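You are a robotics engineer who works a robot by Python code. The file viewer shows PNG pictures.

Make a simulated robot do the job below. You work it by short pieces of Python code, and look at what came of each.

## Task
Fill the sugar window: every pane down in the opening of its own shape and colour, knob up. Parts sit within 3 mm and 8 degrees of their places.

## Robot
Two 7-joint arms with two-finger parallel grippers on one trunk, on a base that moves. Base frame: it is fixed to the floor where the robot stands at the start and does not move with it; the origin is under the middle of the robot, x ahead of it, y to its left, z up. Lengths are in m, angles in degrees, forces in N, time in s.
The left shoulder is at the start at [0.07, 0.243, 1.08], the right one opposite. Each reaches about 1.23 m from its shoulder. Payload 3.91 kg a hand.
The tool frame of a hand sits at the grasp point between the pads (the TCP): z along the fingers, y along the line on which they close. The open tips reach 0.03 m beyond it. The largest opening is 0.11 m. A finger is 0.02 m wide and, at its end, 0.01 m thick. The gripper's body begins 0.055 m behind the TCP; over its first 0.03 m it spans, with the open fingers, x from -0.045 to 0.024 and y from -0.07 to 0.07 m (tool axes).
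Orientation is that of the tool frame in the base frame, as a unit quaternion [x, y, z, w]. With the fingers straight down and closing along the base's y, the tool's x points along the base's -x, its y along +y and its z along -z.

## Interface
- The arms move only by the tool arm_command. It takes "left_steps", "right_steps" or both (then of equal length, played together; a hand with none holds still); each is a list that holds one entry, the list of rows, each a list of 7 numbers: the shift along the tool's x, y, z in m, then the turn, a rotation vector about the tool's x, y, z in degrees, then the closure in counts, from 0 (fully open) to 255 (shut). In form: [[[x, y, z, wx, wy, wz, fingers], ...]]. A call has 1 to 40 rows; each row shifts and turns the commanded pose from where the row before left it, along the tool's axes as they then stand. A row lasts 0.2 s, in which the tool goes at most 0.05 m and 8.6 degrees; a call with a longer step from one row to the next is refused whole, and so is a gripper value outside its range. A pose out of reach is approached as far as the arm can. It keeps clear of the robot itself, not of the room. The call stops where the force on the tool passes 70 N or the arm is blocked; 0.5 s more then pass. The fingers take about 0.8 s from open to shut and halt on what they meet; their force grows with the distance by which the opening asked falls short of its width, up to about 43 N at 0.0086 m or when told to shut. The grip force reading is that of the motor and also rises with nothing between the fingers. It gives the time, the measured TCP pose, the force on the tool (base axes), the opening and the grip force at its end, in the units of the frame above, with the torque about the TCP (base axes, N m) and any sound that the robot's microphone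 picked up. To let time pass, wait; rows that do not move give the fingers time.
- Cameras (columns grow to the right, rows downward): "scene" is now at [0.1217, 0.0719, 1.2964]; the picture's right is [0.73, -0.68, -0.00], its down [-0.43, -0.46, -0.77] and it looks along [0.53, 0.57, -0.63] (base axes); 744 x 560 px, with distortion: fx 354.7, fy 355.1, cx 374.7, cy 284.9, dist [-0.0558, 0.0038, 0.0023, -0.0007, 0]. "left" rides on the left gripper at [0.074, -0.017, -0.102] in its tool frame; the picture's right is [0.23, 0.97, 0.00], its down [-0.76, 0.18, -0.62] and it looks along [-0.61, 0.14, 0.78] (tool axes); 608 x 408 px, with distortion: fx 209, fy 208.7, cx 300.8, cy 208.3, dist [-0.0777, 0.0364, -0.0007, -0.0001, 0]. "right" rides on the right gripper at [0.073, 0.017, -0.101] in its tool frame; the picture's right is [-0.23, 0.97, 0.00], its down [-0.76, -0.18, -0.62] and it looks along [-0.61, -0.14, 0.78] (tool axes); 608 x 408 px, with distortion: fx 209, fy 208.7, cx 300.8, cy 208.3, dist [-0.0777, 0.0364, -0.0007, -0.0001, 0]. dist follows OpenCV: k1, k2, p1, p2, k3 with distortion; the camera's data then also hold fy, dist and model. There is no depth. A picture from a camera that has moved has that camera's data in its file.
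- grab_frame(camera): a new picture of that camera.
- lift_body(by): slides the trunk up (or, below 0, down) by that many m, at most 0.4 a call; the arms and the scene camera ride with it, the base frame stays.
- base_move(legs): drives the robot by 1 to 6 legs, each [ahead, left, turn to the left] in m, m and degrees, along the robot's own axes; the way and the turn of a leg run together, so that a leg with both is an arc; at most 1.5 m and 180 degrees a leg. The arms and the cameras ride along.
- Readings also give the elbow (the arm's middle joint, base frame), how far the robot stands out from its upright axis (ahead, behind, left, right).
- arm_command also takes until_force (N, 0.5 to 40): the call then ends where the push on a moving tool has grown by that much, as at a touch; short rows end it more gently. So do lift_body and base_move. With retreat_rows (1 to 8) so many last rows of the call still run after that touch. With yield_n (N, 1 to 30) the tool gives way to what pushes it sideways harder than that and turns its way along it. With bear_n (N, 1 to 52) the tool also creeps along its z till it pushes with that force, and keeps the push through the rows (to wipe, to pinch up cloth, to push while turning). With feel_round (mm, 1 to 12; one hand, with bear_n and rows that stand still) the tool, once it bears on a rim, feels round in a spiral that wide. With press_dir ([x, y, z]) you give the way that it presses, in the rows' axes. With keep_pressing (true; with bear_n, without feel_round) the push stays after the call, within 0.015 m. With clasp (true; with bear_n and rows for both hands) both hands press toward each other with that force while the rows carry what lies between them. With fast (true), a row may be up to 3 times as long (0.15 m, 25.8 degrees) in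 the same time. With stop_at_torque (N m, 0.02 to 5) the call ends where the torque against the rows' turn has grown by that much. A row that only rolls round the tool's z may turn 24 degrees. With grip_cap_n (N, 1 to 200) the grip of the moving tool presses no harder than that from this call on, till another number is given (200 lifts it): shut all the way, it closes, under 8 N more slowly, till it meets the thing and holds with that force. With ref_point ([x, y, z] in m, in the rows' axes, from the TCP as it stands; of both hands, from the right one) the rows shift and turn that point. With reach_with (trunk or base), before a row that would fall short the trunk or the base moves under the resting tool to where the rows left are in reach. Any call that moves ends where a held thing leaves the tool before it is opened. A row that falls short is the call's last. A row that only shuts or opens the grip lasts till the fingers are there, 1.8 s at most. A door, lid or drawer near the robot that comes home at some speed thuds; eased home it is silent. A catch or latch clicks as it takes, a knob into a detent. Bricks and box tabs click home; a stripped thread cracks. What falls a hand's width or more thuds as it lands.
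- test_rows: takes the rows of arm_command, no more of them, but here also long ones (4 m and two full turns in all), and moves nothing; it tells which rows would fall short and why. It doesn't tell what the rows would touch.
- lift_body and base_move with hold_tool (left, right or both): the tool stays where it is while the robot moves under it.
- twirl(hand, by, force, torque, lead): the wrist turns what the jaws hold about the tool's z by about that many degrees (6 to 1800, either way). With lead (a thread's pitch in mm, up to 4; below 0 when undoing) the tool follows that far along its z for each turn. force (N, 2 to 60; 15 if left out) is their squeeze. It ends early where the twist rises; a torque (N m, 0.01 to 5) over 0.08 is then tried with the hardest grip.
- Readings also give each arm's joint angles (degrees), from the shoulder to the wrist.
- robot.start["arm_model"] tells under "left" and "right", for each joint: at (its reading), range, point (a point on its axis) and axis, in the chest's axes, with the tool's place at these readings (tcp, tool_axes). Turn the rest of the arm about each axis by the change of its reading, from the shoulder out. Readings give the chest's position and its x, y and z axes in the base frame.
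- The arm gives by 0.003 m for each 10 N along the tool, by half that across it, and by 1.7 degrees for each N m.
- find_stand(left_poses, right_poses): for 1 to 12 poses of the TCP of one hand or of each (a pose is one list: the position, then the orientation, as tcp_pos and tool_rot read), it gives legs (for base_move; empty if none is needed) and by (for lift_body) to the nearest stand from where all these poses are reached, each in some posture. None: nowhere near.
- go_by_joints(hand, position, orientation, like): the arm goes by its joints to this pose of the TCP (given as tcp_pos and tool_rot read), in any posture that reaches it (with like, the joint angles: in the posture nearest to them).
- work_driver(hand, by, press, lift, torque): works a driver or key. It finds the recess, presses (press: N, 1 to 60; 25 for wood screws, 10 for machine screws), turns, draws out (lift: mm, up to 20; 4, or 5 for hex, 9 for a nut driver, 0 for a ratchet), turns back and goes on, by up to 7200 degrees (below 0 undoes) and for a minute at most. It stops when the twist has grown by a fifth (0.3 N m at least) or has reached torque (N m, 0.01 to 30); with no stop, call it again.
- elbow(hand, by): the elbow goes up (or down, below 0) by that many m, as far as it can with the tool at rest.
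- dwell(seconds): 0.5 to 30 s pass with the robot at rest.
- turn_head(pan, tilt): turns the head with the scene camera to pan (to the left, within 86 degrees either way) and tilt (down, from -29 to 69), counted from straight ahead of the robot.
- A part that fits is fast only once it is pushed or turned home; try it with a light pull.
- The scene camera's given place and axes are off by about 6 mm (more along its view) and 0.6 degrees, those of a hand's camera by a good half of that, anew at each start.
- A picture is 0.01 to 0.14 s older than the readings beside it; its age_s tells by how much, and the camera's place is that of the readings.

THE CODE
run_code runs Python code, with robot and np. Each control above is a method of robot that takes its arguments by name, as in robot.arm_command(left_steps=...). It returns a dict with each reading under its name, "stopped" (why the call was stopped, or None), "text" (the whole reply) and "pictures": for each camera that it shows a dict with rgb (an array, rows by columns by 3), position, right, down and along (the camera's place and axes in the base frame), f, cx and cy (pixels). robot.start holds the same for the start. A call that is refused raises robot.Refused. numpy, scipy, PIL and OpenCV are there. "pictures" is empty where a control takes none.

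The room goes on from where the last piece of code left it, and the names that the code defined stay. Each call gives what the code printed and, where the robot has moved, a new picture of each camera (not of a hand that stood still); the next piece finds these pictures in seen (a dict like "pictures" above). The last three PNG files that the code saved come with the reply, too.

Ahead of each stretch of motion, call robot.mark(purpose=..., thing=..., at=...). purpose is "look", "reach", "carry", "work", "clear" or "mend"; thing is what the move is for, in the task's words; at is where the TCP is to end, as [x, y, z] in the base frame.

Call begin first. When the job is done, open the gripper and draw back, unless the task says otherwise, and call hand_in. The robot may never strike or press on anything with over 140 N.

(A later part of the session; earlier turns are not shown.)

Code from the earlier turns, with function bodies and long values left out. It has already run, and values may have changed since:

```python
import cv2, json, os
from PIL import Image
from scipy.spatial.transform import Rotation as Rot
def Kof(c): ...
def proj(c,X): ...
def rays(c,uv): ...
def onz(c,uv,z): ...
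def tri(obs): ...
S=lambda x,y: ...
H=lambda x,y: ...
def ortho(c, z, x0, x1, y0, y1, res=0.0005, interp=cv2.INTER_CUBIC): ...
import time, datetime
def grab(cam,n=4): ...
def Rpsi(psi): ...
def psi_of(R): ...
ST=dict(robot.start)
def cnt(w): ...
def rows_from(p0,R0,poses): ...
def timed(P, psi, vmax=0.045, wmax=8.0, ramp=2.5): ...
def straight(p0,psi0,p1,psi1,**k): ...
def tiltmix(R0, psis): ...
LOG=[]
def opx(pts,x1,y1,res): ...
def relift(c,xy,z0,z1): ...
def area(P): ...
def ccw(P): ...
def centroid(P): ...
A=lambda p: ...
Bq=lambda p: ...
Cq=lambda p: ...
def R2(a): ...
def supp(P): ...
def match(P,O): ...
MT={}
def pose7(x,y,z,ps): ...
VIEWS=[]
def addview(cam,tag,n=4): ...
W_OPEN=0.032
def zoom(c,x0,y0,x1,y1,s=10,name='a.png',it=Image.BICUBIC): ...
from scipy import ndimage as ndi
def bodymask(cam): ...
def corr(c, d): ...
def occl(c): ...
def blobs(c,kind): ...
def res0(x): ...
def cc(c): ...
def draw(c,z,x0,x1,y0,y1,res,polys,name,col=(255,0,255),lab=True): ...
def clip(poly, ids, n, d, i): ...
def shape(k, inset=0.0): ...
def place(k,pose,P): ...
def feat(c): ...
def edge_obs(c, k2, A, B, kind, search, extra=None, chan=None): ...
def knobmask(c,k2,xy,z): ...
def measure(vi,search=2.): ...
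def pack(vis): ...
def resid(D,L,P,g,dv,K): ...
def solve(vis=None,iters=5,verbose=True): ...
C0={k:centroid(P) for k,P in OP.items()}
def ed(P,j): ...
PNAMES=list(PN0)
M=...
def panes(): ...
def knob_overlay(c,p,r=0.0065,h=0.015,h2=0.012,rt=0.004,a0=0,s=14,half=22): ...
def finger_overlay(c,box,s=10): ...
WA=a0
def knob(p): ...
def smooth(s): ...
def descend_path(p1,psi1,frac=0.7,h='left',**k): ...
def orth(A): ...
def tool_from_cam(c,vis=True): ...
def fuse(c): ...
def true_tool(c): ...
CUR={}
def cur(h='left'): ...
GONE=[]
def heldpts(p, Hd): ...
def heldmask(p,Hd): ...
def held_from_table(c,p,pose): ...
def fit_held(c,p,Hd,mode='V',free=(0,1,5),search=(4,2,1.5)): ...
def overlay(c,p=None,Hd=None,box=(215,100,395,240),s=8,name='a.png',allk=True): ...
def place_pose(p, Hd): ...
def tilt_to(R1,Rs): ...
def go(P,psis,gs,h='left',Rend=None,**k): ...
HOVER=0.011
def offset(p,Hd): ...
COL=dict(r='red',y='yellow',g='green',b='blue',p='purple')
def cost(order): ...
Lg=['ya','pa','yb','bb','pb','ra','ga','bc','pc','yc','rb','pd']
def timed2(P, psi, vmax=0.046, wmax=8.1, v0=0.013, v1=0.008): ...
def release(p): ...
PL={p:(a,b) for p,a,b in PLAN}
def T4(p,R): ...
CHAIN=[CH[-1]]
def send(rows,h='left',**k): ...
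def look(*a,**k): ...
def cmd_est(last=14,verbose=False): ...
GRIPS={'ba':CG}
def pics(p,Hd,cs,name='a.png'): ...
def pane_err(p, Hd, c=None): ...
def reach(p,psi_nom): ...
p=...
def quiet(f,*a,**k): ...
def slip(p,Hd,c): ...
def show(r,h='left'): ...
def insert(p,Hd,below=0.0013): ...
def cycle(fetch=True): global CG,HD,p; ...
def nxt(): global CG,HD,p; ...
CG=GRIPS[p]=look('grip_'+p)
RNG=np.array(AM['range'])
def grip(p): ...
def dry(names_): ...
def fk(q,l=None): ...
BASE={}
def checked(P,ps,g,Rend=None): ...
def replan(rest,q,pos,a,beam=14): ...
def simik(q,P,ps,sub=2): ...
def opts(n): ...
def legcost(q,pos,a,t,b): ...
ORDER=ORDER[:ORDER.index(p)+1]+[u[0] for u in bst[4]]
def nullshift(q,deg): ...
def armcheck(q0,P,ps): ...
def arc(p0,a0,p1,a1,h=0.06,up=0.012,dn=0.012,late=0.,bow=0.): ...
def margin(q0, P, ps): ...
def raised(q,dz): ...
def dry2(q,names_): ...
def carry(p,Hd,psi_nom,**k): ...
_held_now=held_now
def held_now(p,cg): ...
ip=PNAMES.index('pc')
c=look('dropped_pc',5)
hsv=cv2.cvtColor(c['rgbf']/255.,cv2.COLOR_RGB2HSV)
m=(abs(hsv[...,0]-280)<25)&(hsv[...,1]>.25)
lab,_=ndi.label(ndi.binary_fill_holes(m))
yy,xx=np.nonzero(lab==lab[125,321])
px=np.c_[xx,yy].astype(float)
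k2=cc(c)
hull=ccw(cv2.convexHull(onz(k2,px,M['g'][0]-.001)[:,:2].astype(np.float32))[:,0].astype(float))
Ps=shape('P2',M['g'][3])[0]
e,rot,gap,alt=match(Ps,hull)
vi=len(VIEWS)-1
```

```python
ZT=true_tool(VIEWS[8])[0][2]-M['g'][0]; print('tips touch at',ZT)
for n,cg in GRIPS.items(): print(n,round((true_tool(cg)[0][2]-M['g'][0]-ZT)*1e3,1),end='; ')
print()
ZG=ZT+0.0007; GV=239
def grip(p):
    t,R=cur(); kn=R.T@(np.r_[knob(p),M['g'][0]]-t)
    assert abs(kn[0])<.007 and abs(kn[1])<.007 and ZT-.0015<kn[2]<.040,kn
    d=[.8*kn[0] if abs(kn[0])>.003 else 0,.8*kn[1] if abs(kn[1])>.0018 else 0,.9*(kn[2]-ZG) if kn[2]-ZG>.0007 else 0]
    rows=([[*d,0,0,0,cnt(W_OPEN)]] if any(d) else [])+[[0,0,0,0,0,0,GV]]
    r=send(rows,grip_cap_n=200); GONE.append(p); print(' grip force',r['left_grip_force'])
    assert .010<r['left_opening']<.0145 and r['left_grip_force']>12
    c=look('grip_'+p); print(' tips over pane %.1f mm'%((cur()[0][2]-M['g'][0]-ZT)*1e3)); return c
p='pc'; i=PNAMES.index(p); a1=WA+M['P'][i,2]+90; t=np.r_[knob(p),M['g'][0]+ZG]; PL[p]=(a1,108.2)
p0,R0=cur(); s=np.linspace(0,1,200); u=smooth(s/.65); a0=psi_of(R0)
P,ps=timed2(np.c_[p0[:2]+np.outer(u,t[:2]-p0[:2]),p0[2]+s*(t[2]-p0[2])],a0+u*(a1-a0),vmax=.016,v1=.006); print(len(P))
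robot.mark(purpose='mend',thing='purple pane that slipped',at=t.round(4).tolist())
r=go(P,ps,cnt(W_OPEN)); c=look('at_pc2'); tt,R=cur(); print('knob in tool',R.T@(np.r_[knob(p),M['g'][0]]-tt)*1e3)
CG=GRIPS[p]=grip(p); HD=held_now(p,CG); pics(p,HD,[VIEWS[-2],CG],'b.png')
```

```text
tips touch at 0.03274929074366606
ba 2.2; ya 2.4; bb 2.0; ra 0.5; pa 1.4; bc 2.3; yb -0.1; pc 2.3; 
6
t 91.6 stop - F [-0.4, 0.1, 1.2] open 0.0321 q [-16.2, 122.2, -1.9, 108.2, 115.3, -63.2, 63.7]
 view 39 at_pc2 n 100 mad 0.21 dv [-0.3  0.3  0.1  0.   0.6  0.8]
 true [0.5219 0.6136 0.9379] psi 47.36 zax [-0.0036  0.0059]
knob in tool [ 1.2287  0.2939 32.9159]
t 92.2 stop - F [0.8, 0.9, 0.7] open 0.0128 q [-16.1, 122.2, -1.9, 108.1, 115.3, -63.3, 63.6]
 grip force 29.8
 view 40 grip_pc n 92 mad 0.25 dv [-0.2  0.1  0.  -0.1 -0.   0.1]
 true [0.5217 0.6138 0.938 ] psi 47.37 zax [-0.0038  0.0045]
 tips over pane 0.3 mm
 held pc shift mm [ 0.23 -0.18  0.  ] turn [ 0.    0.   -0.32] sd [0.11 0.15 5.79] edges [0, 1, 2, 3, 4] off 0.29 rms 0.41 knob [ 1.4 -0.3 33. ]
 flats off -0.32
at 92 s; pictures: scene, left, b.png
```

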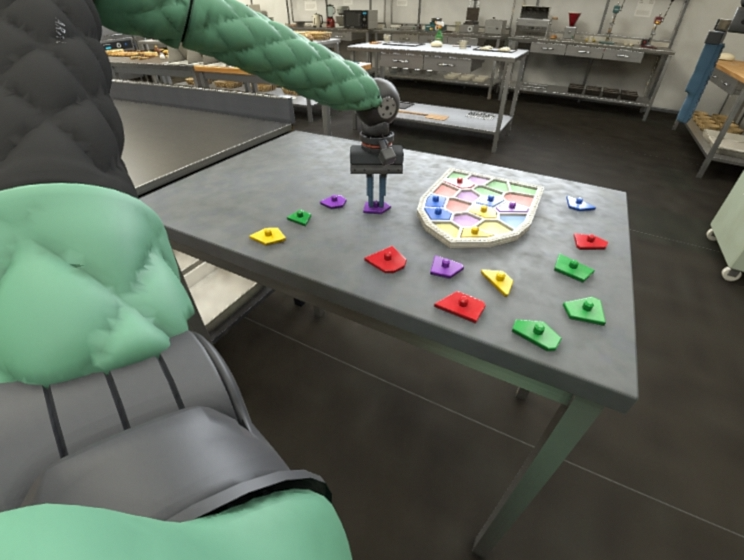

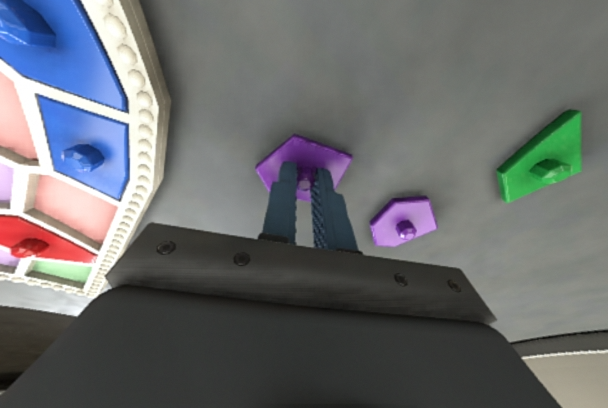

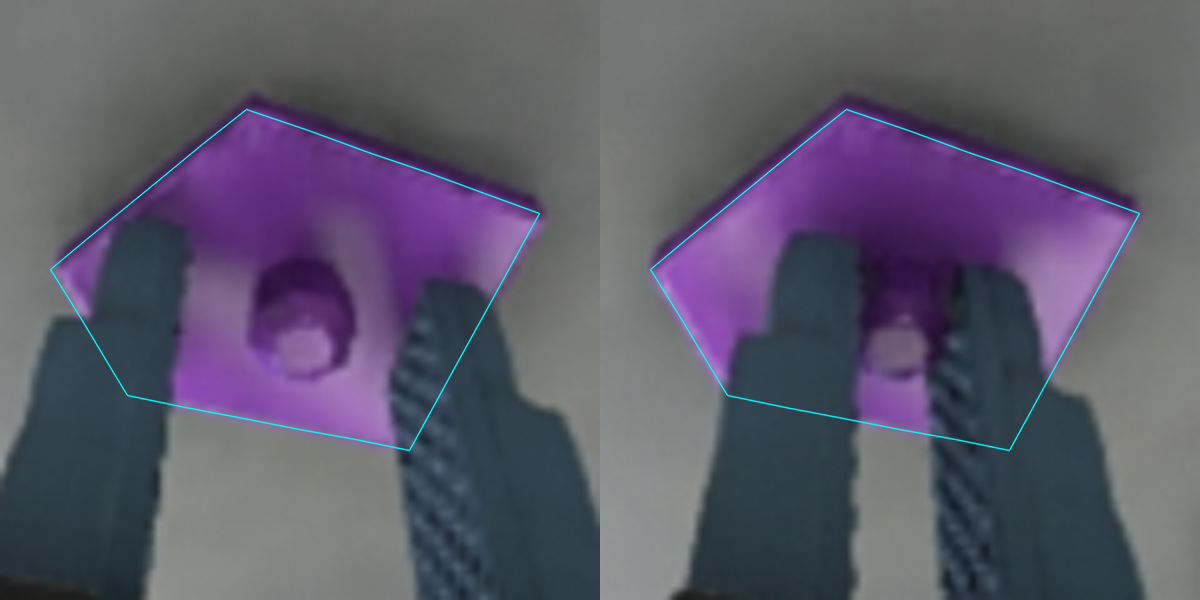

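```python
def carry(p,Hd,psi_nom):
    t,R=place_pose(p,Hd); a1=psi_nom+(psi_of(R)-psi_nom+180)%360-180; CUR['left']=cmd_est(); p0,R0=cur(); a0=psi_of(R0)
    P,ps=arc(p0,a0,t+[0,0,HOVER],a1,h=.048); checked(P,ps,GV)
    robot.mark(purpose='carry',thing=COL[p[0]]+' pane',at=t.round(4).tolist())
    print('carry',p,len(P),'rows to',P[-1],'psi %.1f -> %.1f'%(a0,a1))
    r=go(P,ps,GV); assert r['stopped'] is None and r['left_opening']>.011
    c=look('over_'+p,held=heldmask(p,Hd)); return quiet(held_now,p,GRIPS[p])
def insert(p,Hd,below=0.0013):
    d,da=pane_err(p,Hd); assert np.linalg.norm(d[:2])<.005 and abs(da)<3,(d,da)
    if abs(da)<.45: da=0
    if np.linalg.norm(d[:2])<.0002: d[:2]=0
    d[:2]*=1-min(.3,.0003/max(1e-6,np.linalg.norm(d[:2])))   # small corrections have overshot a little
    p0,R0=cmd_est(); dz=-d[2]; n=int(np.ceil((dz-0.001)/0.0025))
    zs=list(-np.linspace(0,dz-0.001,n+1)[1:])+[-dz+0.001-(0.001+below)*f for f in(.55,1)]
    if np.linalg.norm(d[:2])>.0012: zs=[-.0005]+zs
    Rz=Rot.from_euler('z',da,degrees=True).as_matrix()
    r=send(rows_from(p0,R0,[(p0+[d[0],d[1],z],Rz@R0,GV) for z in zs]),until_force=3.5)
    c=look('in_'+p,held=heldmask(p,Hd)); Hd=quiet(held_now,p,GRIPS[p]); d,da=pane_err(p,Hd)
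    if r['stopped']:
        back=cur()[0][2]-0.0004-(p0[2]+zs[-1]); CHAIN[0]=CHAIN[0]@T4([0,0,-max(back,0)],np.eye(3)); c['ch']=CHAIN[0].copy()
    print(' SEAT',p,'off mm',(d[:2]*1e3).round(2),'deg %.2f'%da,'over frame %.2f mm'%(-d[2]*1e3))
    return Hd,-d[2]<0.0012
cycle(fetch=False)
```

```text
arm: table clearance 0.23, joint margin 1, elbow [0.28 0.54 1.39]
carry pc 11 rows to [0.7132 0.4952 0.9564] psi 47.3 -> 107.9
t 95.5 stop - F [-0.3, -0.6, -0.6] open 0.0128 q [-44.5, 134.9, 26.0, 89.3, 123.2, -66.1, 126.9]
 view 41 over_pc n 218 mad 0.13 dv [ 0.6 -0.7 -0.2  0.2 -0.9  0.3]
 true [0.7128 0.4957 0.9545] psi 107.59 zax [-0.0042  0.0061]
 slip check mm [ 1.59 -0.84] deg 1.24
 pane lacks mm [ 0.35 -0.52 -9.09] deg 0.30
CHECK
at 96 s; pictures: scene, left, a.png
```

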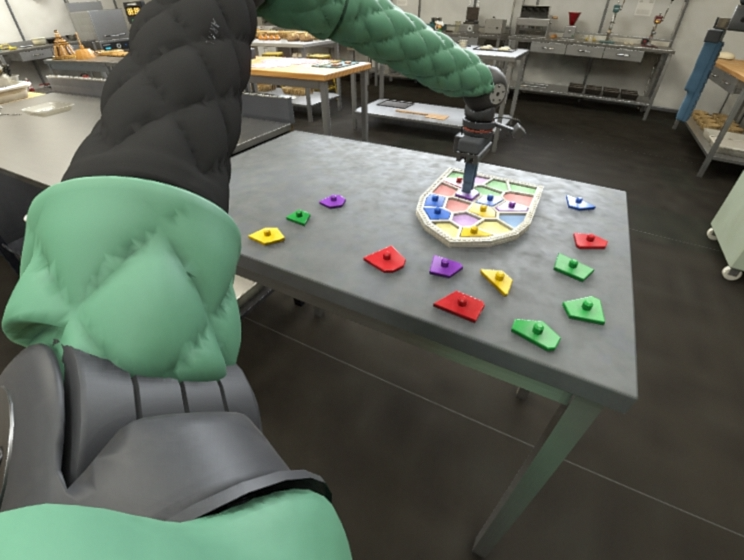

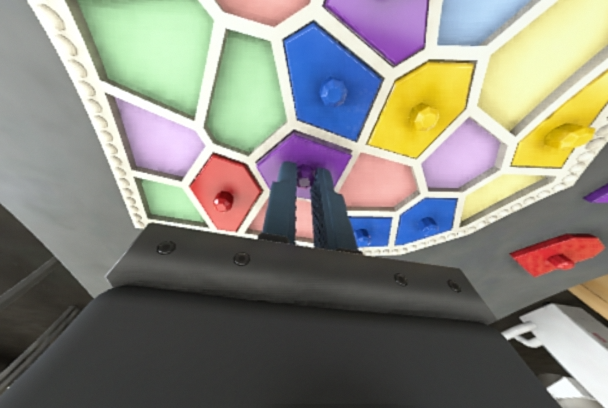

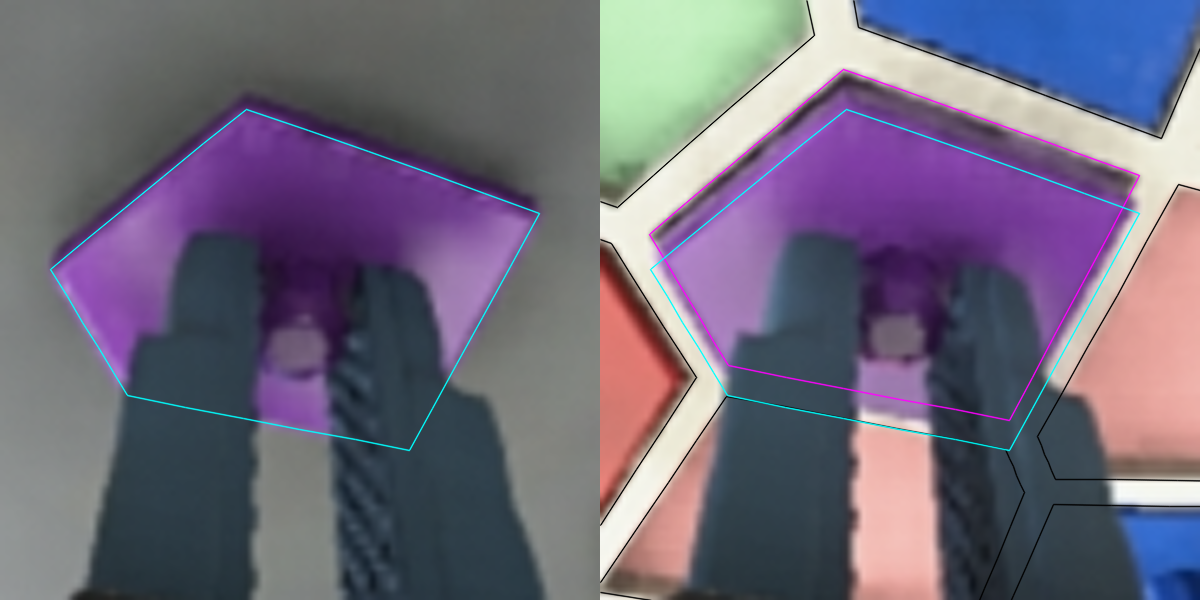

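```python
co=VIEWS[-1]; c1=grab('left',4)
r=robot.dwell(seconds=1.5); ST.update(r); print(r['clock'],r['left_opening'],r['left_grip_force'],r['left_mean force'],r['left_wrist_torque'])
c2=grab('left',4); box=(250,120,360,210)
Image.fromarray(np.hstack([cv2.resize(x['rgb'][box[1]:box[3],box[0]:box[2]],None,fx=6,fy=6,interpolation=cv2.INTER_CUBIC) for x in(CG,c1,c2)])).save('a.png')
for x in(CG,co,c1,c2): print(x['rgbf'][196:210,298:303,1].mean(1).round(), x['rgbf'][176:196,303:307,1].mean(1).round())
```

```text
97.0 0.0128 25.7 [0.02, 0.04, -0.53] [0.0, -0.01, -0.02]
[ 74.  73.  79. 102. 115. 122. 125. 126. 126. 126. 126. 128. 128. 128.] [35. 38. 56. 58. 61. 82. 87. 90. 91. 93. 94. 95. 81. 58. 59. 88. 98. 94. 90. 88.]
[123. 156. 210. 209. 192. 178. 175. 175. 176. 177. 179. 181. 182. 182.] [ 46.  49.  76.  92.  96.  97.  97.  98. 100.  96.  72.  85. 106. 120. 121. 123. 123. 122. 122. 123.]
[122. 154. 207. 206. 189. 176. 173. 172. 173. 175. 177. 178. 179. 180.] [ 45.  48.  75.  90.  94.  95.  95.  97.  99.  95.  71.  85. 105. 118. 119. 121. 121. 120. 121. 122.]
[128. 164. 223. 222. 198. 181. 178. 178. 180. 181. 183. 185. 187. 187.] [ 48.  52.  79.  94.  98.  99. 100. 102. 104.  99.  76.  87. 108. 122. 123. 125. 124. 124. 124. 126.]
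at 97 s; pictures: scene, a.png
```

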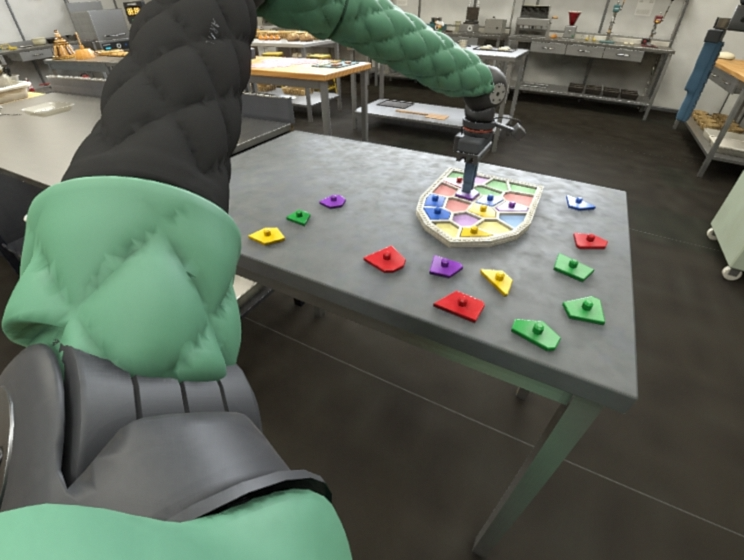

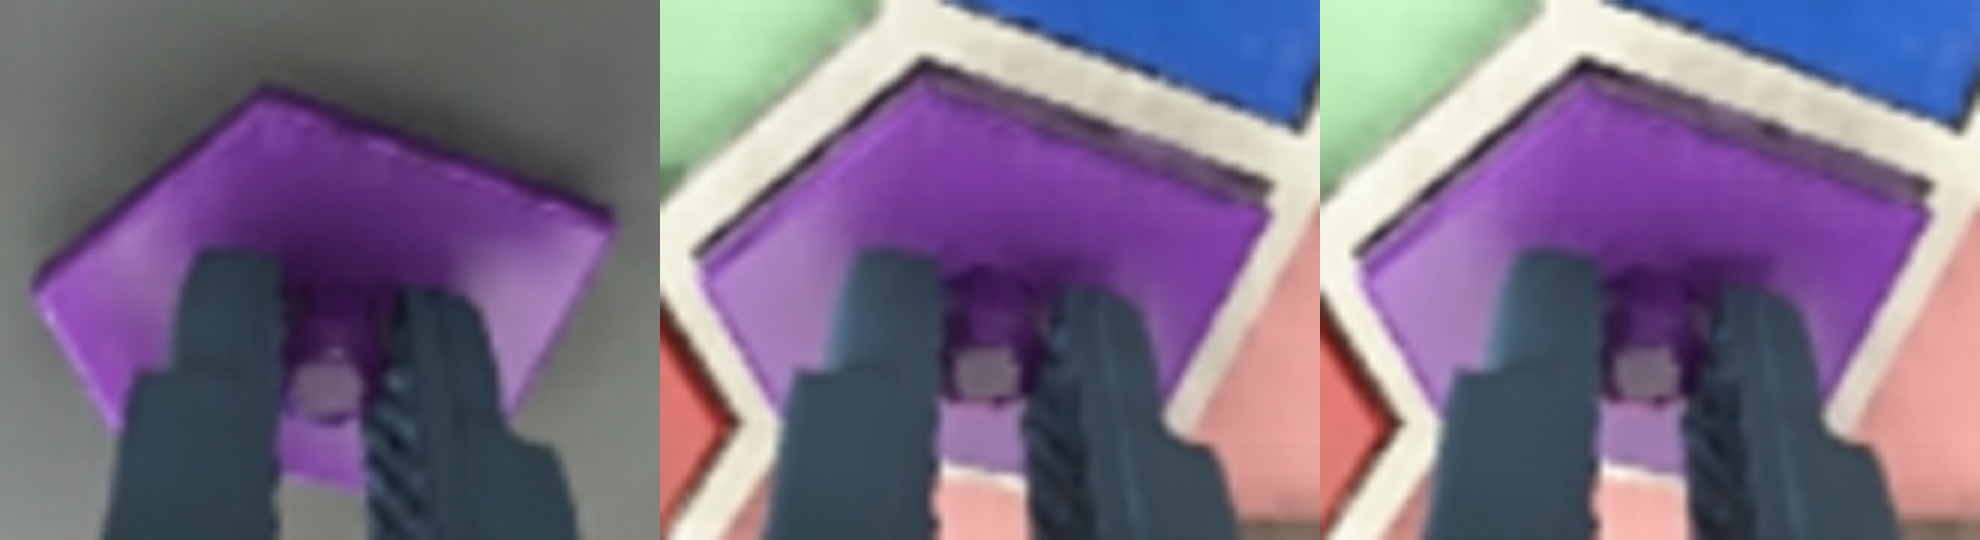

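```python
f=lambda l:psi_of(Rot.from_quat(l['left_tool_rot']).as_matrix())
for a,b in zip(LOG[:-1],LOG[1:]):
    pa=np.array(a['left_tcp_pos']); pb=np.array(b['left_tcp_pos'])
    if np.linalg.norm(pa-pb)>.1:
        held=a['left_opening']<.015
        if b['stopped']:
            P,ps=arc(pa,f(a),np.array([.713,.4964,.9584]),108.4); n=int(np.argmin(np.linalg.norm(P-pb,axis=1)))+1; P,ps=P[:n],ps[:n]
        else: P,ps=arc(pa,f(a),pb,f(b))
        o=simik(a['left_joint angles'],P,ps); Q=np.array([u[0] for u in o])
        print(b['clock'],'HELD' if held else 'free','rows',len(P),'extra s %.1f'%(b['clock']-a['clock']-.2*len(P)),'real-sim',(np.array(b['left_joint angles'])-Q[-1]).round(0),'max step',np.abs(np.diff(Q,axis=0)).max(0).round(0),'margin %.0f'%np.minimum(Q-RNG[:,0],RNG[:,1]-Q).min(),'grip',a['left_grip_force'],b['left_grip_force'])
```

```text
12.9 HELD rows 9 extra s 0.7 real-sim [ 1. -0.  0.  1. -1. -0.  1.] max step [3. 4. 3. 2. 3. 1. 3.] margin 12 grip 19.2 18.6
17.6 free rows 10 extra s 0.5 real-sim [ 3. -0. -1.  2. -1. -1.  1.] max step [2. 3. 1. 2. 1. 2. 1.] margin 12 grip 0.1 0.1
22.0 HELD rows 10 extra s 1.0 real-sim [ 1. -0. -0.  1. -1. -0.  1.] max step [2. 3. 0. 3. 1. 2. 9.] margin 12 grip 17.8 17.1
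27.0 free rows 10 extra s 0.4 real-sim [ 2. -1. -1.  1. -0. -1.  1.] max step [6. 5. 5. 3. 4. 3. 3.] margin 12 grip 0.0 0.1
32.5 HELD rows 13 extra s 0.6 real-sim [ 2. -1. -0.  1. -0. -1.  1.] max step [4. 3. 4. 1. 3. 1. 8.] margin 25 grip 17.8 18.2
38.6 free rows 11 extra s 0.6 real-sim [-8.  2.  6.  1.  2.  2.  1.] max step [6. 8. 5. 1. 8. 8. 6.] margin 2 grip 0.0 0.0
44.2 HELD rows 16 extra s 1.0 real-sim [ 2. -1.  1.  2. -2. -1.  2.] max step [ 4.  6.  4.  3.  5.  5. 10.] margin 6 grip 18.5 18.1
49.4 free rows 7 extra s 1.2 real-sim [ 2. -1.  0.  2. -1. -0.  1.] max step [3. 1. 1. 6. 0. 3. 8.] margin 5 grip 0.1 0.2
53.9 HELD rows 11 extra s 0.5 real-sim [ 2. -0. -1.  2. -0.  0.  1.] max step [3. 1. 1. 5. 1. 1. 0.] margin 6 grip 18.8 18.5
60.2 free rows 15 extra s 1.0 real-sim [-0.  2.  1.  1.  1.  1.  0.] max step [20.  6. 23.  4.  4.  6.  8.] margin 10 grip 0.1 0.1
66.8 HELD rows 10 extra s 1.0 real-sim [ 1. -0. -0.  1. -1. -1.  1.] max step [8. 2. 9. 3. 1. 4. 7.] margin 20 grip 18.6 18.4
73.8 free rows 18 extra s 1.0 real-sim [ 3.  0. -1.  2. -1.  0.  1.] max step [2. 0. 2. 3. 1. 1. 5.] margin 21 grip 0.2 0.1
78.8 HELD rows 14 extra s 0.6 real-sim [-0. -2.  3.  1. -3. -3.  2.] max step [3. 2. 3. 5. 1. 2. 3.] margin 11 grip 18.3 17.9
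85.1 free rows 15 extra s 0.6 real-sim [-3.  2.  2.  1.  2.  2. -0.] max step [15.  5. 13.  2.  3.  5. 10.] margin 13 grip 0.0 0.1
90.0 HELD rows 12 extra s 0.8 real-sim [ 1.  1. -0.  1.  0. -0.  2.] max step [ 6.  3.  6.  2.  2.  2. 10.] margin 22 grip 18.3 33.1
95.5 HELD rows 11 extra s 1.1 real-sim [ -3. -11.  15.   2. -17.  -9.  10.] max step [3. 3. 3. 3. 3. 1. 7.] margin 1 grip 29.8 26.0
at 97 s; pictures: none, as the robot has not moved
```

```python
_held_now2=held_now
def held_now(p,cg):
    Hh=_held_now2(p,cg); return (Hh[0],Hh[1]+[0,0,cg.get('dz',0)])
CG['dz']=0.004; CUR['left']=true_tool(VIEWS[-1]); HD=held_now(p,CG); print(pane_err(p,HD))
HD,ok=insert(p,HD,below=0.002); print(ok); pics(p,HD,[VIEWS[-2],VIEWS[-1]]); sc=grab('scene',2); zoom(sc,415,160,545,245,10,'b.png')
```

```text
held pc shift mm [ 0.24 -0.16  0.  ] turn [ 0.    0.   -0.32] sd [0.11 0.14 5.82] edges [0, 1, 2, 3, 4] off 0.28 rms 0.41 knob [ 1.5 -0.2 33. ]
 flats off -0.32
(array([ 0.0004, -0.0005, -0.0051]), np.float64(0.3024044539953846))
t 98.1 stop - F [0.1, 0.7, 2.0] open 0.0128 q [-44.9, 134.9, 26.0, 89.3, 123.1, -65.6, 127.0]
 view 42 in_pc n 215 mad 0.12 dv [-0.1  0.1  0.7 -1.3 -1.8  0.5]
 true [0.7133 0.4946 0.9491] psi 107.59 zax [-0.0037  0.0047]
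 SEAT pc off mm [-0.1   0.46] deg 0.30 over frame -0.40 mm
True
at 98 s; pictures: scene, left, a.png, b.png
```

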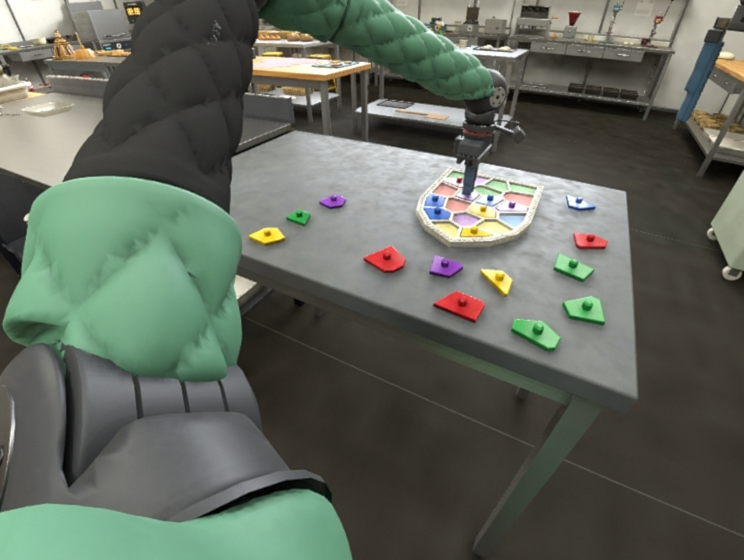

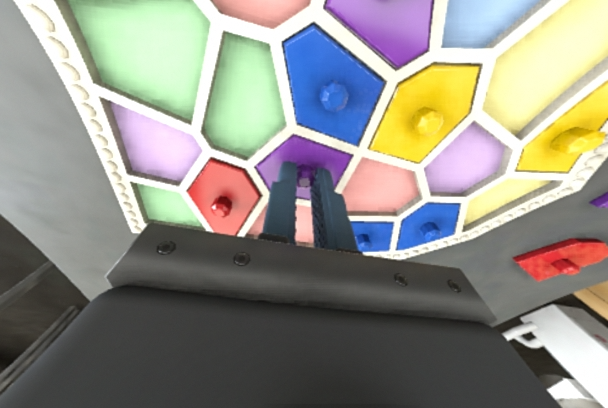

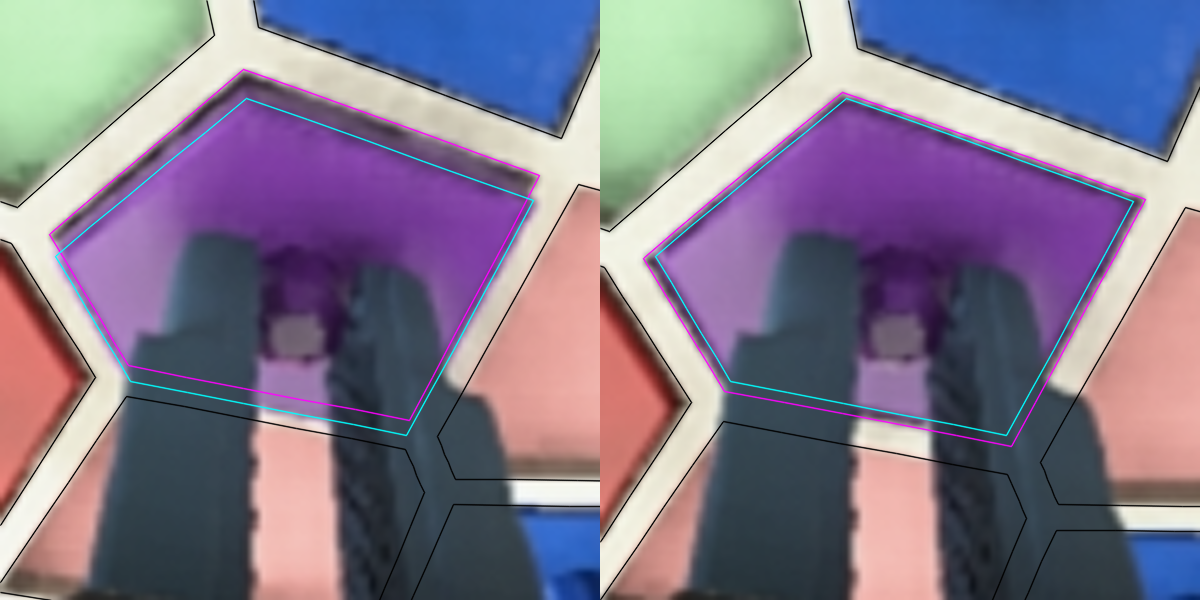

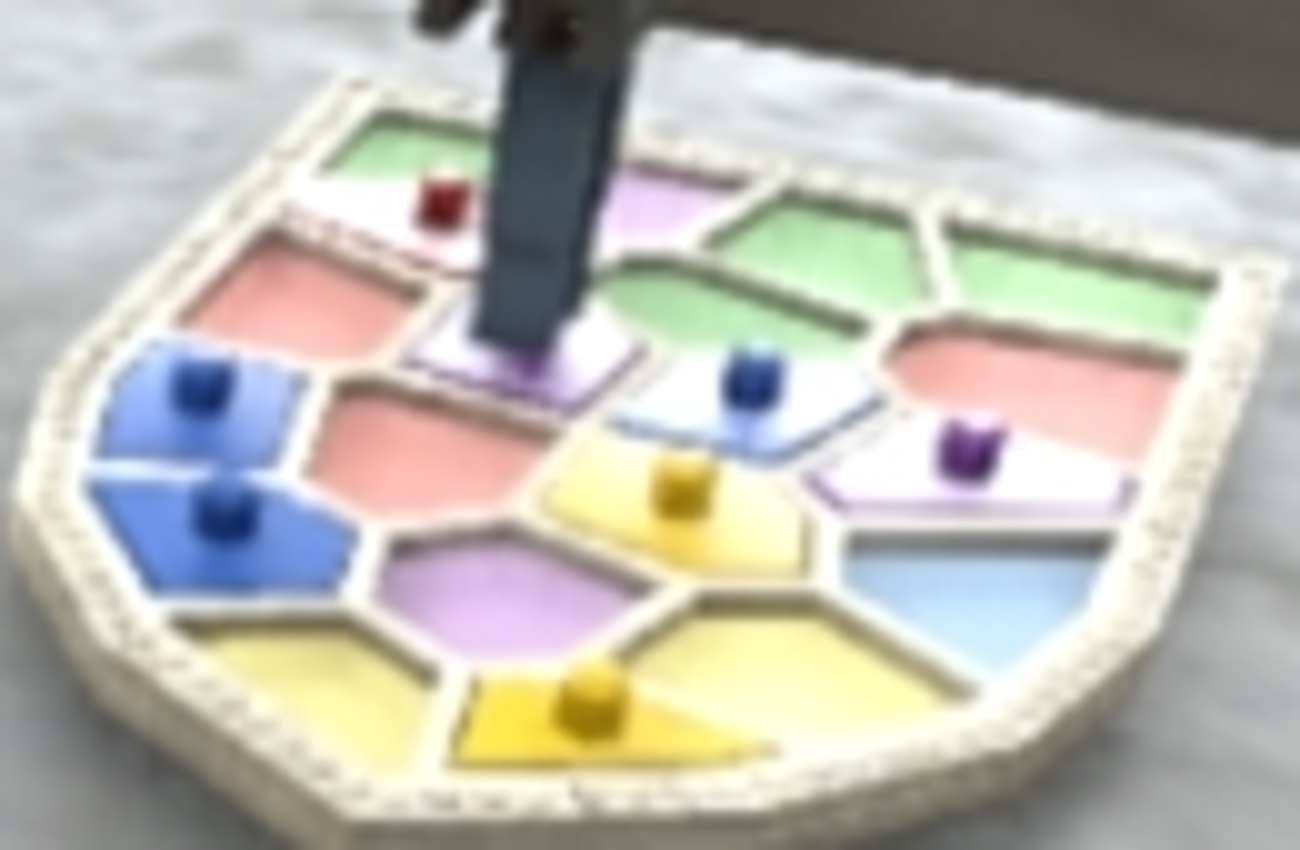

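```python
HOVER=0.0135
rest=ORDER[ORDER.index(p)+1:]
dry2(ST['left_joint angles'],rest)
print([(n,round(PL[n][0]),round(PL[n][1])) for n in rest])
```

```text
ga0 m20 q2 106-135 | ga1 m4 q2 97-135 | yc0 m0 q2 26-134 | yc1 m20 q2 66-123 | pb0 m20 q2 88-122 | pb1 m20 q2 89-116 | pd0 m20 q2 109-116 | pd1 m20 q2 109-134 | rb0 m20 q2 96-134 | rb1 m20 q2 97-137 | gd0 m20 q2 136-140 | gd1 m20 q2 138-144 | bd0 m20 q2 144-152 | bd1 m20 q2 129-152 | gb0 m20 q2 127-131 | gb1 m20 q2 126-134 | rd0 m20 q2 134-146 | rd1 m20 q2 118-146 | gc0 m20 q2 118-139 | gc1 m20 q2 130-139 | yd0 m20 q2 127-137 | yd1 m20 q2 117-127 | rc0 m20 q2 117-123 | rc1 m20 q2 118-123
[('ga', 103, 18), ('yc', 110, 108), ('pb', 112, -72), ('pd', 31, -72), ('rb', 39, -117), ('gd', -93, -72), ('bd', -47, -117), ('gb', -162, 18), ('rd', 38, -72), ('gc', -47, -162), ('yd', -125, -117), ('rc', -75, -162)]
at 98 s; pictures: none, as the robot has not moved
```

```python
KN={n:knob(n) for n in PNAMES}; TH={n:M['P'][i,2] for i,n in enumerate(PNAMES)}
def opts(n):
    return [(WA+45*k+TH[n]+w,WA+45*k) for k in range(-4,3) for w in(-360,0,360) if -165<=WA+45*k+TH[n]+w<=115 and abs(TH[n]+w)<190]
OPT={n:opts(n) for n in PNAMES}
def legcost(q,pos,a,t,b):
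    P,ps=arc(pos,a,t,b); o=simik(q,P,ps,2); Q=np.array([u[0] for u in o]); mg=np.minimum(Q-RNG[:,0],RNG[:,1]-Q).min()
    return len(P)+max(0,5-mg)*1.5+max(0,Q[:,6].__abs__().max()-145)*.5+max(0,109-Q[:,1].min())*1.5+max(0,1.15-min(u[1][3][2] for u in o))*100,Q[-1]
pos1,R=cur(); a1=psi_of(R); RES={}
for dz in(.02,.035):
    q=raised(ST['left_joint angles'],dz)
    for n in rest:
        t=np.r_[KN[n],.9395]; t2=np.r_[C0[MT[n][0]],.947]; v=[]
        for pk,pl in OPT[n]:
            a_,qa=legcost(q,pos1,a1,t,pk); b_,qb=legcost(qa,t,pk,t2,pl); v.append(a_+b_)
        BASE[n]=min(v)
    bst=replan(rest,q,pos1,a1,beam=30); RES[dz]=bst; PL.update({n:(a,b) for n,a,b in bst[4]})
    print(dz,q.round(0),bst[0]+sum(BASE[n] for n in rest),[(n,round(a),round(b)) for n,a,b in bst[4]]); dry2(q,[u[0] for u in bst[4]])
```

```text
5.630461931228638
Traceback (most recent call last):
  File "code59", line 17, in <module>
    bst=replan(rest,q,pos1,a1,beam=30); RES[dz]=bst; PL.update({n:(a,b) for n,a,b in bst[4]})
  File "code39", line 26, in replan
    print(time.time()-t0); return B[0]
                                  ~^^^
IndexError: list index out of range
at 98 s; pictures: none, as the robot has not moved
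```

```python
def replan(rest,q,pos,a,beam=14):
    B=[(0,q,pos,a,[])]; t0=time.time()
    for step in range(len(rest)):
        N=[]
        for c0,q,pos,a,h in B:
            left=[n for n in rest if n not in [u[0] for u in h]]; cand=[n for n in left if n in Lg] or left
            for n in cand:
                t=np.r_[KN[n],.9395]; t2=np.r_[C0[MT[n][0]],.947]
                for pk,pl in sorted(OPT[n],key=lambda o:abs(o[0]-a))[:4]:
                    c1,q1=legcost(q,pos,a,t,pk); c2,q2=legcost(q1,t,pk,t2,pl); N.append((c0+c1+c2-BASE[n],q2,t2,pl,h+[(n,pk,pl)]))
        B=sorted(N,key=lambda u:u[0])[:beam]
    print(time.time()-t0); return B[0]
for dz in(.02,.04):
    q=raised(ST['left_joint angles'],dz)
    for n in rest:
        t=np.r_[KN[n],.9395]; t2=np.r_[C0[MT[n][0]],.947]; v=[]
        for pk,pl in OPT[n]:
            a_,qa=legcost(q,pos1,a1,t,pk); b_,qb=legcost(qa,t,pk,t2,pl); v.append(a_+b_)
        BASE[n]=min(v)
    bst=replan(rest,q,pos1,a1,beam=25); RES[dz]=bst; PL.update({n:(a,b) for n,a,b in bst[4]})
    print(dz,q.round(0),bst[0]+sum(BASE[n] for n in rest),[(n,round(a),round(b)) for n,a,b in bst[4]]); dry2(q,[u[0] for u in bst[4]])
```

```text
42.200467586517334
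0.02 [-43. 138.  21.  89. 127. -63. 125.] 478.9970465298645 [('yc', 110, 108), ('ga', 103, 18), ('pd', 76, -27), ('rb', 84, -72), ('pb', -113, 63), ('gc', 43, -72), ('bd', -47, -117), ('gb', -162, 18), ('gd', -3, 18), ('rd', -9, -117), ('yd', -81, -72), ('rc', -30, -117)]
yc0 m20 q2 119-138 | yc1 m20 q2 119-139 | ga0 m20 q2 114-139 | ga1 m11 q2 106-135 | pd0 m20 q2 127-135 | pd1 m20 q2 127-136 | rb0 m20 q2 110-136 | rb1 m20 q2 110-138 | pb0 m20 q2 88-138 | pb1 m20 q2 88-123 | gc0 m20 q2 123-143 | gc1 m20 q2 132-143 | bd0 m20 q2 137-152 | bd1 m20 q2 129-152 | gb0 m20 q2 127-131 | gb1 m20 q2 126-134 | gd0 m20 q2 134-141 | gd1 m20 q2 140-144 | rd0 m20 q2 144-146 | rd1 m20 q2 118-146 | yd0 m20 q2 118-122 | yd1 m20 q2 112-122 | rc0 m20 q2 112-116 | rc1 m20 q2 113-119
42.62283229827881
0.04 [-42. 141.  17.  89. 132. -60. 122.] 401.10028791803916 [('yc', 65, 63), ('ga', 103, 18), ('pb', 112, -72), ('pd', 31, -72), ('rb', 39, -117), ('gd', -93, -72), ('bd', -47, -117), ('gb', -117, 63), ('yd', 54, 63), ('rc', 60, -27), ('rd', -9, -117), ('gc', -47, -162)]
yc0 m20 q2 120-141 | yc1 m15 q2 117-138 | ga0 m15 q2 119-138 | ga1 m20 q2 114-136 | pb0 m20 q2 115-136 | pb1 m20 q2 114-125 | pd0 m20 q2 125-129 | pd1 m20 q2 128-137 | rb0 m20 q2 110-136 | rb1 m20 q2 111-138 | gd0 m20 q2 138-143 | gd1 m20 q2 141-144 | bd0 m20 q2 145-152 | bd1 m20 q2 129-152 | gb0 m20 q2 127-132 | gb1 m20 q2 127-136 | yd0 m20 q2 130-136 | yd1 m20 q2 121-131 | rc0 m20 q2 121-125 | rc1 m20 q2 119-125 | rd0 m20 q2 124-146 | rd1 m20 q2 118-146 | gc0 m20 q2 118-140 | gc1 m20 q2 131-140
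at 98 s; pictures: none, as the robot has not moved
```

```python
bst=RES[.04]; PL.update({n:(a,b) for n,a,b in bst[4]}); ORDER=ORDER[:ORDER.index(p)+1]+[u[0] for u in bst[4]]
release(p)
robot.mark(purpose='reach',thing='yellow pane (elbow up, to keep it off the table)',at=np.r_[knob('yc'),.938].round(4).tolist())
r=robot.elbow(hand='left',by=0.04); ST.update(r); LOG.append({a:b for a,b in r.items() if a!='pictures'}); show(r); print(r['left_elbow'],r['left_tcp_pos'],cmd_est()[0])
p='yc'; reach(p,PL[p][0]); CG=GRIPS[p]=grip(p); HD=held_now(p,CG); pics(p,HD,[VIEWS[-2],CG],'b.png')
dry2(ST['left_joint angles'],ORDER[ORDER.index(p):ORDER.index(p)+5])
```

```text
t 98.9 stop - F [-0.5, 0.2, 0.7] open 0.0319 q [-44.9, 134.9, 26.0, 89.4, 123.1, -65.5, 127.0]
t 99.7 stop - F [0.8, -0.4, -0.2] open 0.0319 q [-42.1, 140.5, 17.4, 89.4, 131.2, -60.2, 122.6]
[0.2673, 0.5767, 1.3736] [0.7126, 0.4943, 0.9484] [0.7132 0.4947 0.9485]
 arm: table clearance 0.21, joint margin 7, elbow [-0.17  0.69  1.35]
reach yc 14 rows to [0.2759 0.6733 0.9384] psi 65.1
t 103.1 stop - F [0.1, 0.6, 1.7] open 0.0319 q [28.1, 128.2, -48.6, 126.7, 111.1, -60.1, 71.7]
 view 43 at_yc n 23 mad 0.21 dv [-1.  -0.6  0.8  0.4 -1.2  2. ]
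 true [0.2771 0.6733 0.9373] psi 65.17 zax [ 0.0014 -0.0059]
 knob in tool [ 0.5  1.3 32.4] flats off -0.1
t 104.2 stop - F [0.2, 0.6, 2.8] open 0.0129 q [28.1, 128.2, -48.5, 126.7, 111.0, -60.2, 71.8]
 grip force 26.2
 view 44 grip_yc n 13 mad 0.16 dv [-0.2 -0.9 -0.6  0.7 -0.5  0.3]
 true [0.2764 0.6721 0.9384] psi 65.28 zax [ 0.0012 -0.0048]
 tips over pane 0.8 mm
 held yc shift mm [ 1.06 -0.15  0.  ] turn [0.   0.   0.18] sd [0.11 0.1  4.35] edges [0, 1, 2, 4, 5] off 0.29 rms 0.23 knob [ 0.1 -0.2 33.6]
 flats off 0.18
yc1 m20 q2 119-139 | ga0 m20 q2 120-139 | ga1 m20 q2 115-137 | pb0 m20 q2 117-137 | pb1 m20 q2 115-126 | pd0 m20 q2 126-130 | pd1 m20 q2 128-137 | rb0 m20 q2 112-137 | rb1 m20 q2 113-139
at 104 s; pictures: scene, left, b.png
```

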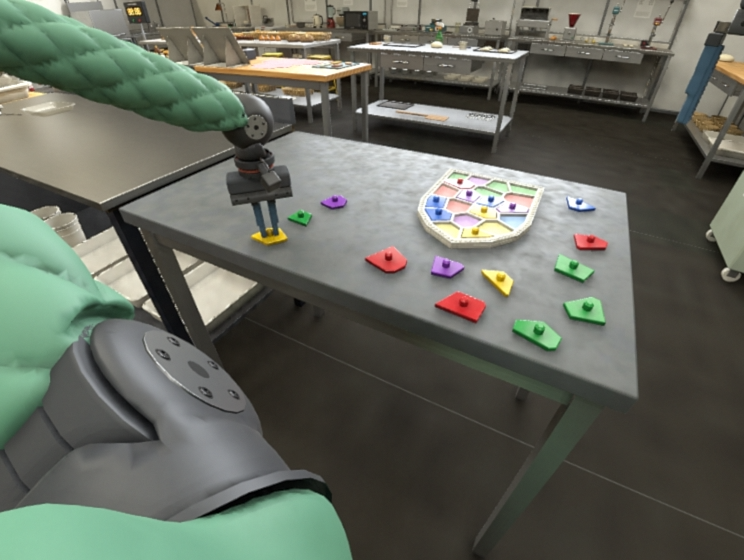

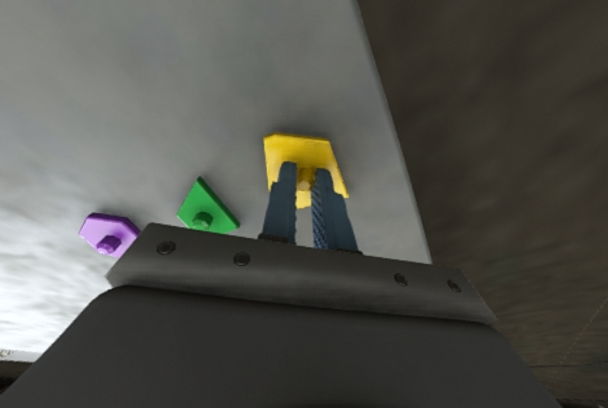

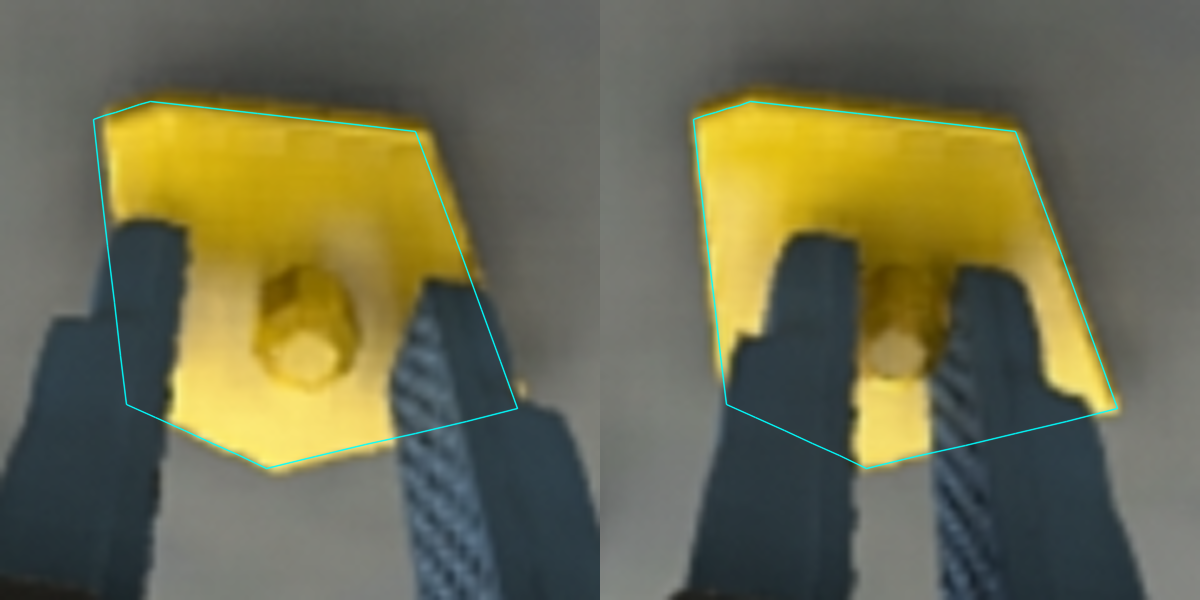

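```python
def arc(p0,a0,p1,a1,h=0.055,up=0.012,dn=0.012,v0=0.013):
    s=np.linspace(0,1,400)[:,None]; A=p0+[0,0,up]; B=p1+[0,0,dn]; e=np.array([0,0,h])
    C=(1-s)**3*A+3*s*(1-s)**2*(A+e)+3*s*s*(1-s)*(B+e)+s**3*B
    P=np.r_[np.linspace(p0,A,30)[:-1],C,np.linspace(B,p1,30)[1:]]
    return timed2(P,a0+np.r_[np.zeros(29),smooth(s[:,0]),np.ones(29)]*(a1-a0),v0=v0)
def carry(p,Hd,psi_nom):
    t,R=place_pose(p,Hd); a1=psi_nom+(psi_of(R)-psi_nom+180)%360-180; CUR['left']=cmd_est(); p0,R0=cur(); a0=psi_of(R0)
    P,ps=arc(p0,a0,t+[0,0,HOVER],a1,h=.046,v0=.0025); checked(P,ps,GV)
    robot.mark(purpose='carry',thing=COL[p[0]]+' pane',at=t.round(4).tolist())
    print('carry',p,len(P),'rows to',P[-1],'psi %.1f -> %.1f'%(a0,a1))
    r=go(P,ps,GV); assert r['stopped'] is None and r['left_opening']>.011
    c=look('over_'+p,held=heldmask(p,Hd)); return quiet(held_now,p,GRIPS[p])
def held_from_table(c,p,pose):
    t,R=true_tool(c); A=R.T@Rot.from_euler('z',pose[2],degrees=True).as_matrix(); x=R.T@(np.r_[pose[:2],M['g'][0]]-t)
    zt=true_tool(VIEWS[8])[0][2]-M['g'][0]
    x[2]=zt+.0001 if c.get('touch') else max(x[2],zt); return A,x
_grip=grip
def grip(p):
    c=_grip(p); c['touch']=(LOG[-1]['left_force'][2]+LOG[-2]['left_force'][2]>3) or LOG[-1]['left_force'][2]>2; return c
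CG['touch']=True; HD=held_now(p,CG); ZG=ZT+0.001
cycle()
```

```text
held yc shift mm [ 1.32 -0.2   0.  ] turn [0.   0.   0.18] sd [0.12 0.11 4.35] edges [0, 1, 2, 4, 5] off 0.16 rms 0.24 knob [ 0.4 -0.3 33.1]
 flats off 0.18
 arm: table clearance 0.21, joint margin 8, elbow [0.24 0.59 1.38]
carry yc 15 rows to [0.6292 0.3698 0.9589] psi 65.1 -> 63.4
t 107.7 stop - F [0.0, -0.1, 0.2] open 0.0129 q [-40.1, 135.4, 28.9, 106.7, 118.8, -63.3, 100.0]
 view 45 over_yc n 82 mad 0.17 dv [ 0.9  0.1  0.1 -1.   1.4 -0. ]
 true [0.6295 0.3688 0.9589] psi 63.55 zax [-0.005   0.0004]
 slip check mm [-0.62  0.41] deg -0.35
 pane lacks mm [  0.09   0.73 -13.51] deg -0.15
t 109.9 stop stopped in row 8 (left hand): the force on the tool changed  F [-0.2, 0.4, 0.2] open 0.0129 q [-40.9, 135.5, 28.6, 106.8, 118.3, -62.2, 100.3]
 view 46 in_yc n 72 mad 0.15 dv [ 0.1 -0.3 -0.4 -0.1  0.1  1.8]
 true [0.6298 0.3698 0.9461] psi 63.58 zax [-0.0039 -0.0002]
 SEAT yc off mm [-0.3  -0.23] deg -0.18 over frame 0.61 mm
 slip check mm [-0.73  0.33] deg -0.60
t 110.5 stop - F [1.1, 0.2, -0.6] open 0.0318 q [-40.9, 135.4, 28.6, 106.7, 118.3, -62.3, 100.2]
 arm: table clearance 0.21, joint margin 12, elbow [-0.1   0.74  1.29]
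reach ga 13 rows to [0.3672 0.6945 0.9384] psi 103.1
t 114.2 stop - F [0.1, 0.2, 0.5] open 0.0318 q [19.2, 120.1, -36.2, 117.0, 110.8, -65.6, 111.1]
 view 47 at_ga n 25 mad 0.23 dv [-0.6 -0.3  0.1  0.4  0.1  1.2]
 true [0.3676 0.6944 0.9399] psi 102.92 zax [-0.003  -0.0073]
 knob in tool [-0.3  0.2 35.2] flats off 0.1
t 114.9 stop - F [-0.3, 0.6, 1.4] open 0.013 q [19.2, 120.1, -36.4, 117.3, 110.3, -65.2, 111.4]
 grip force 21.9
 view 48 grip_ga n 18 mad 0.21 dv [-1.3 -0.8 -0.5  0.9 -0.3  0.4]
 true [0.3671 0.6938 0.9378] psi 103.00 zax [0.0018 0.0011]
 tips over pane 0.5 mm
 held ga shift mm [ 0.17 -0.38  0.  ] turn [ 0.    0.   -0.03] sd [0.19 0.11 3.28] edges [1, 2, 3] off 0.19 rms 0.32 knob [-0.4 -0.5 33.2]
 flats off -0.03
at 115 s; pictures: scene, left, a.png, b.png
```

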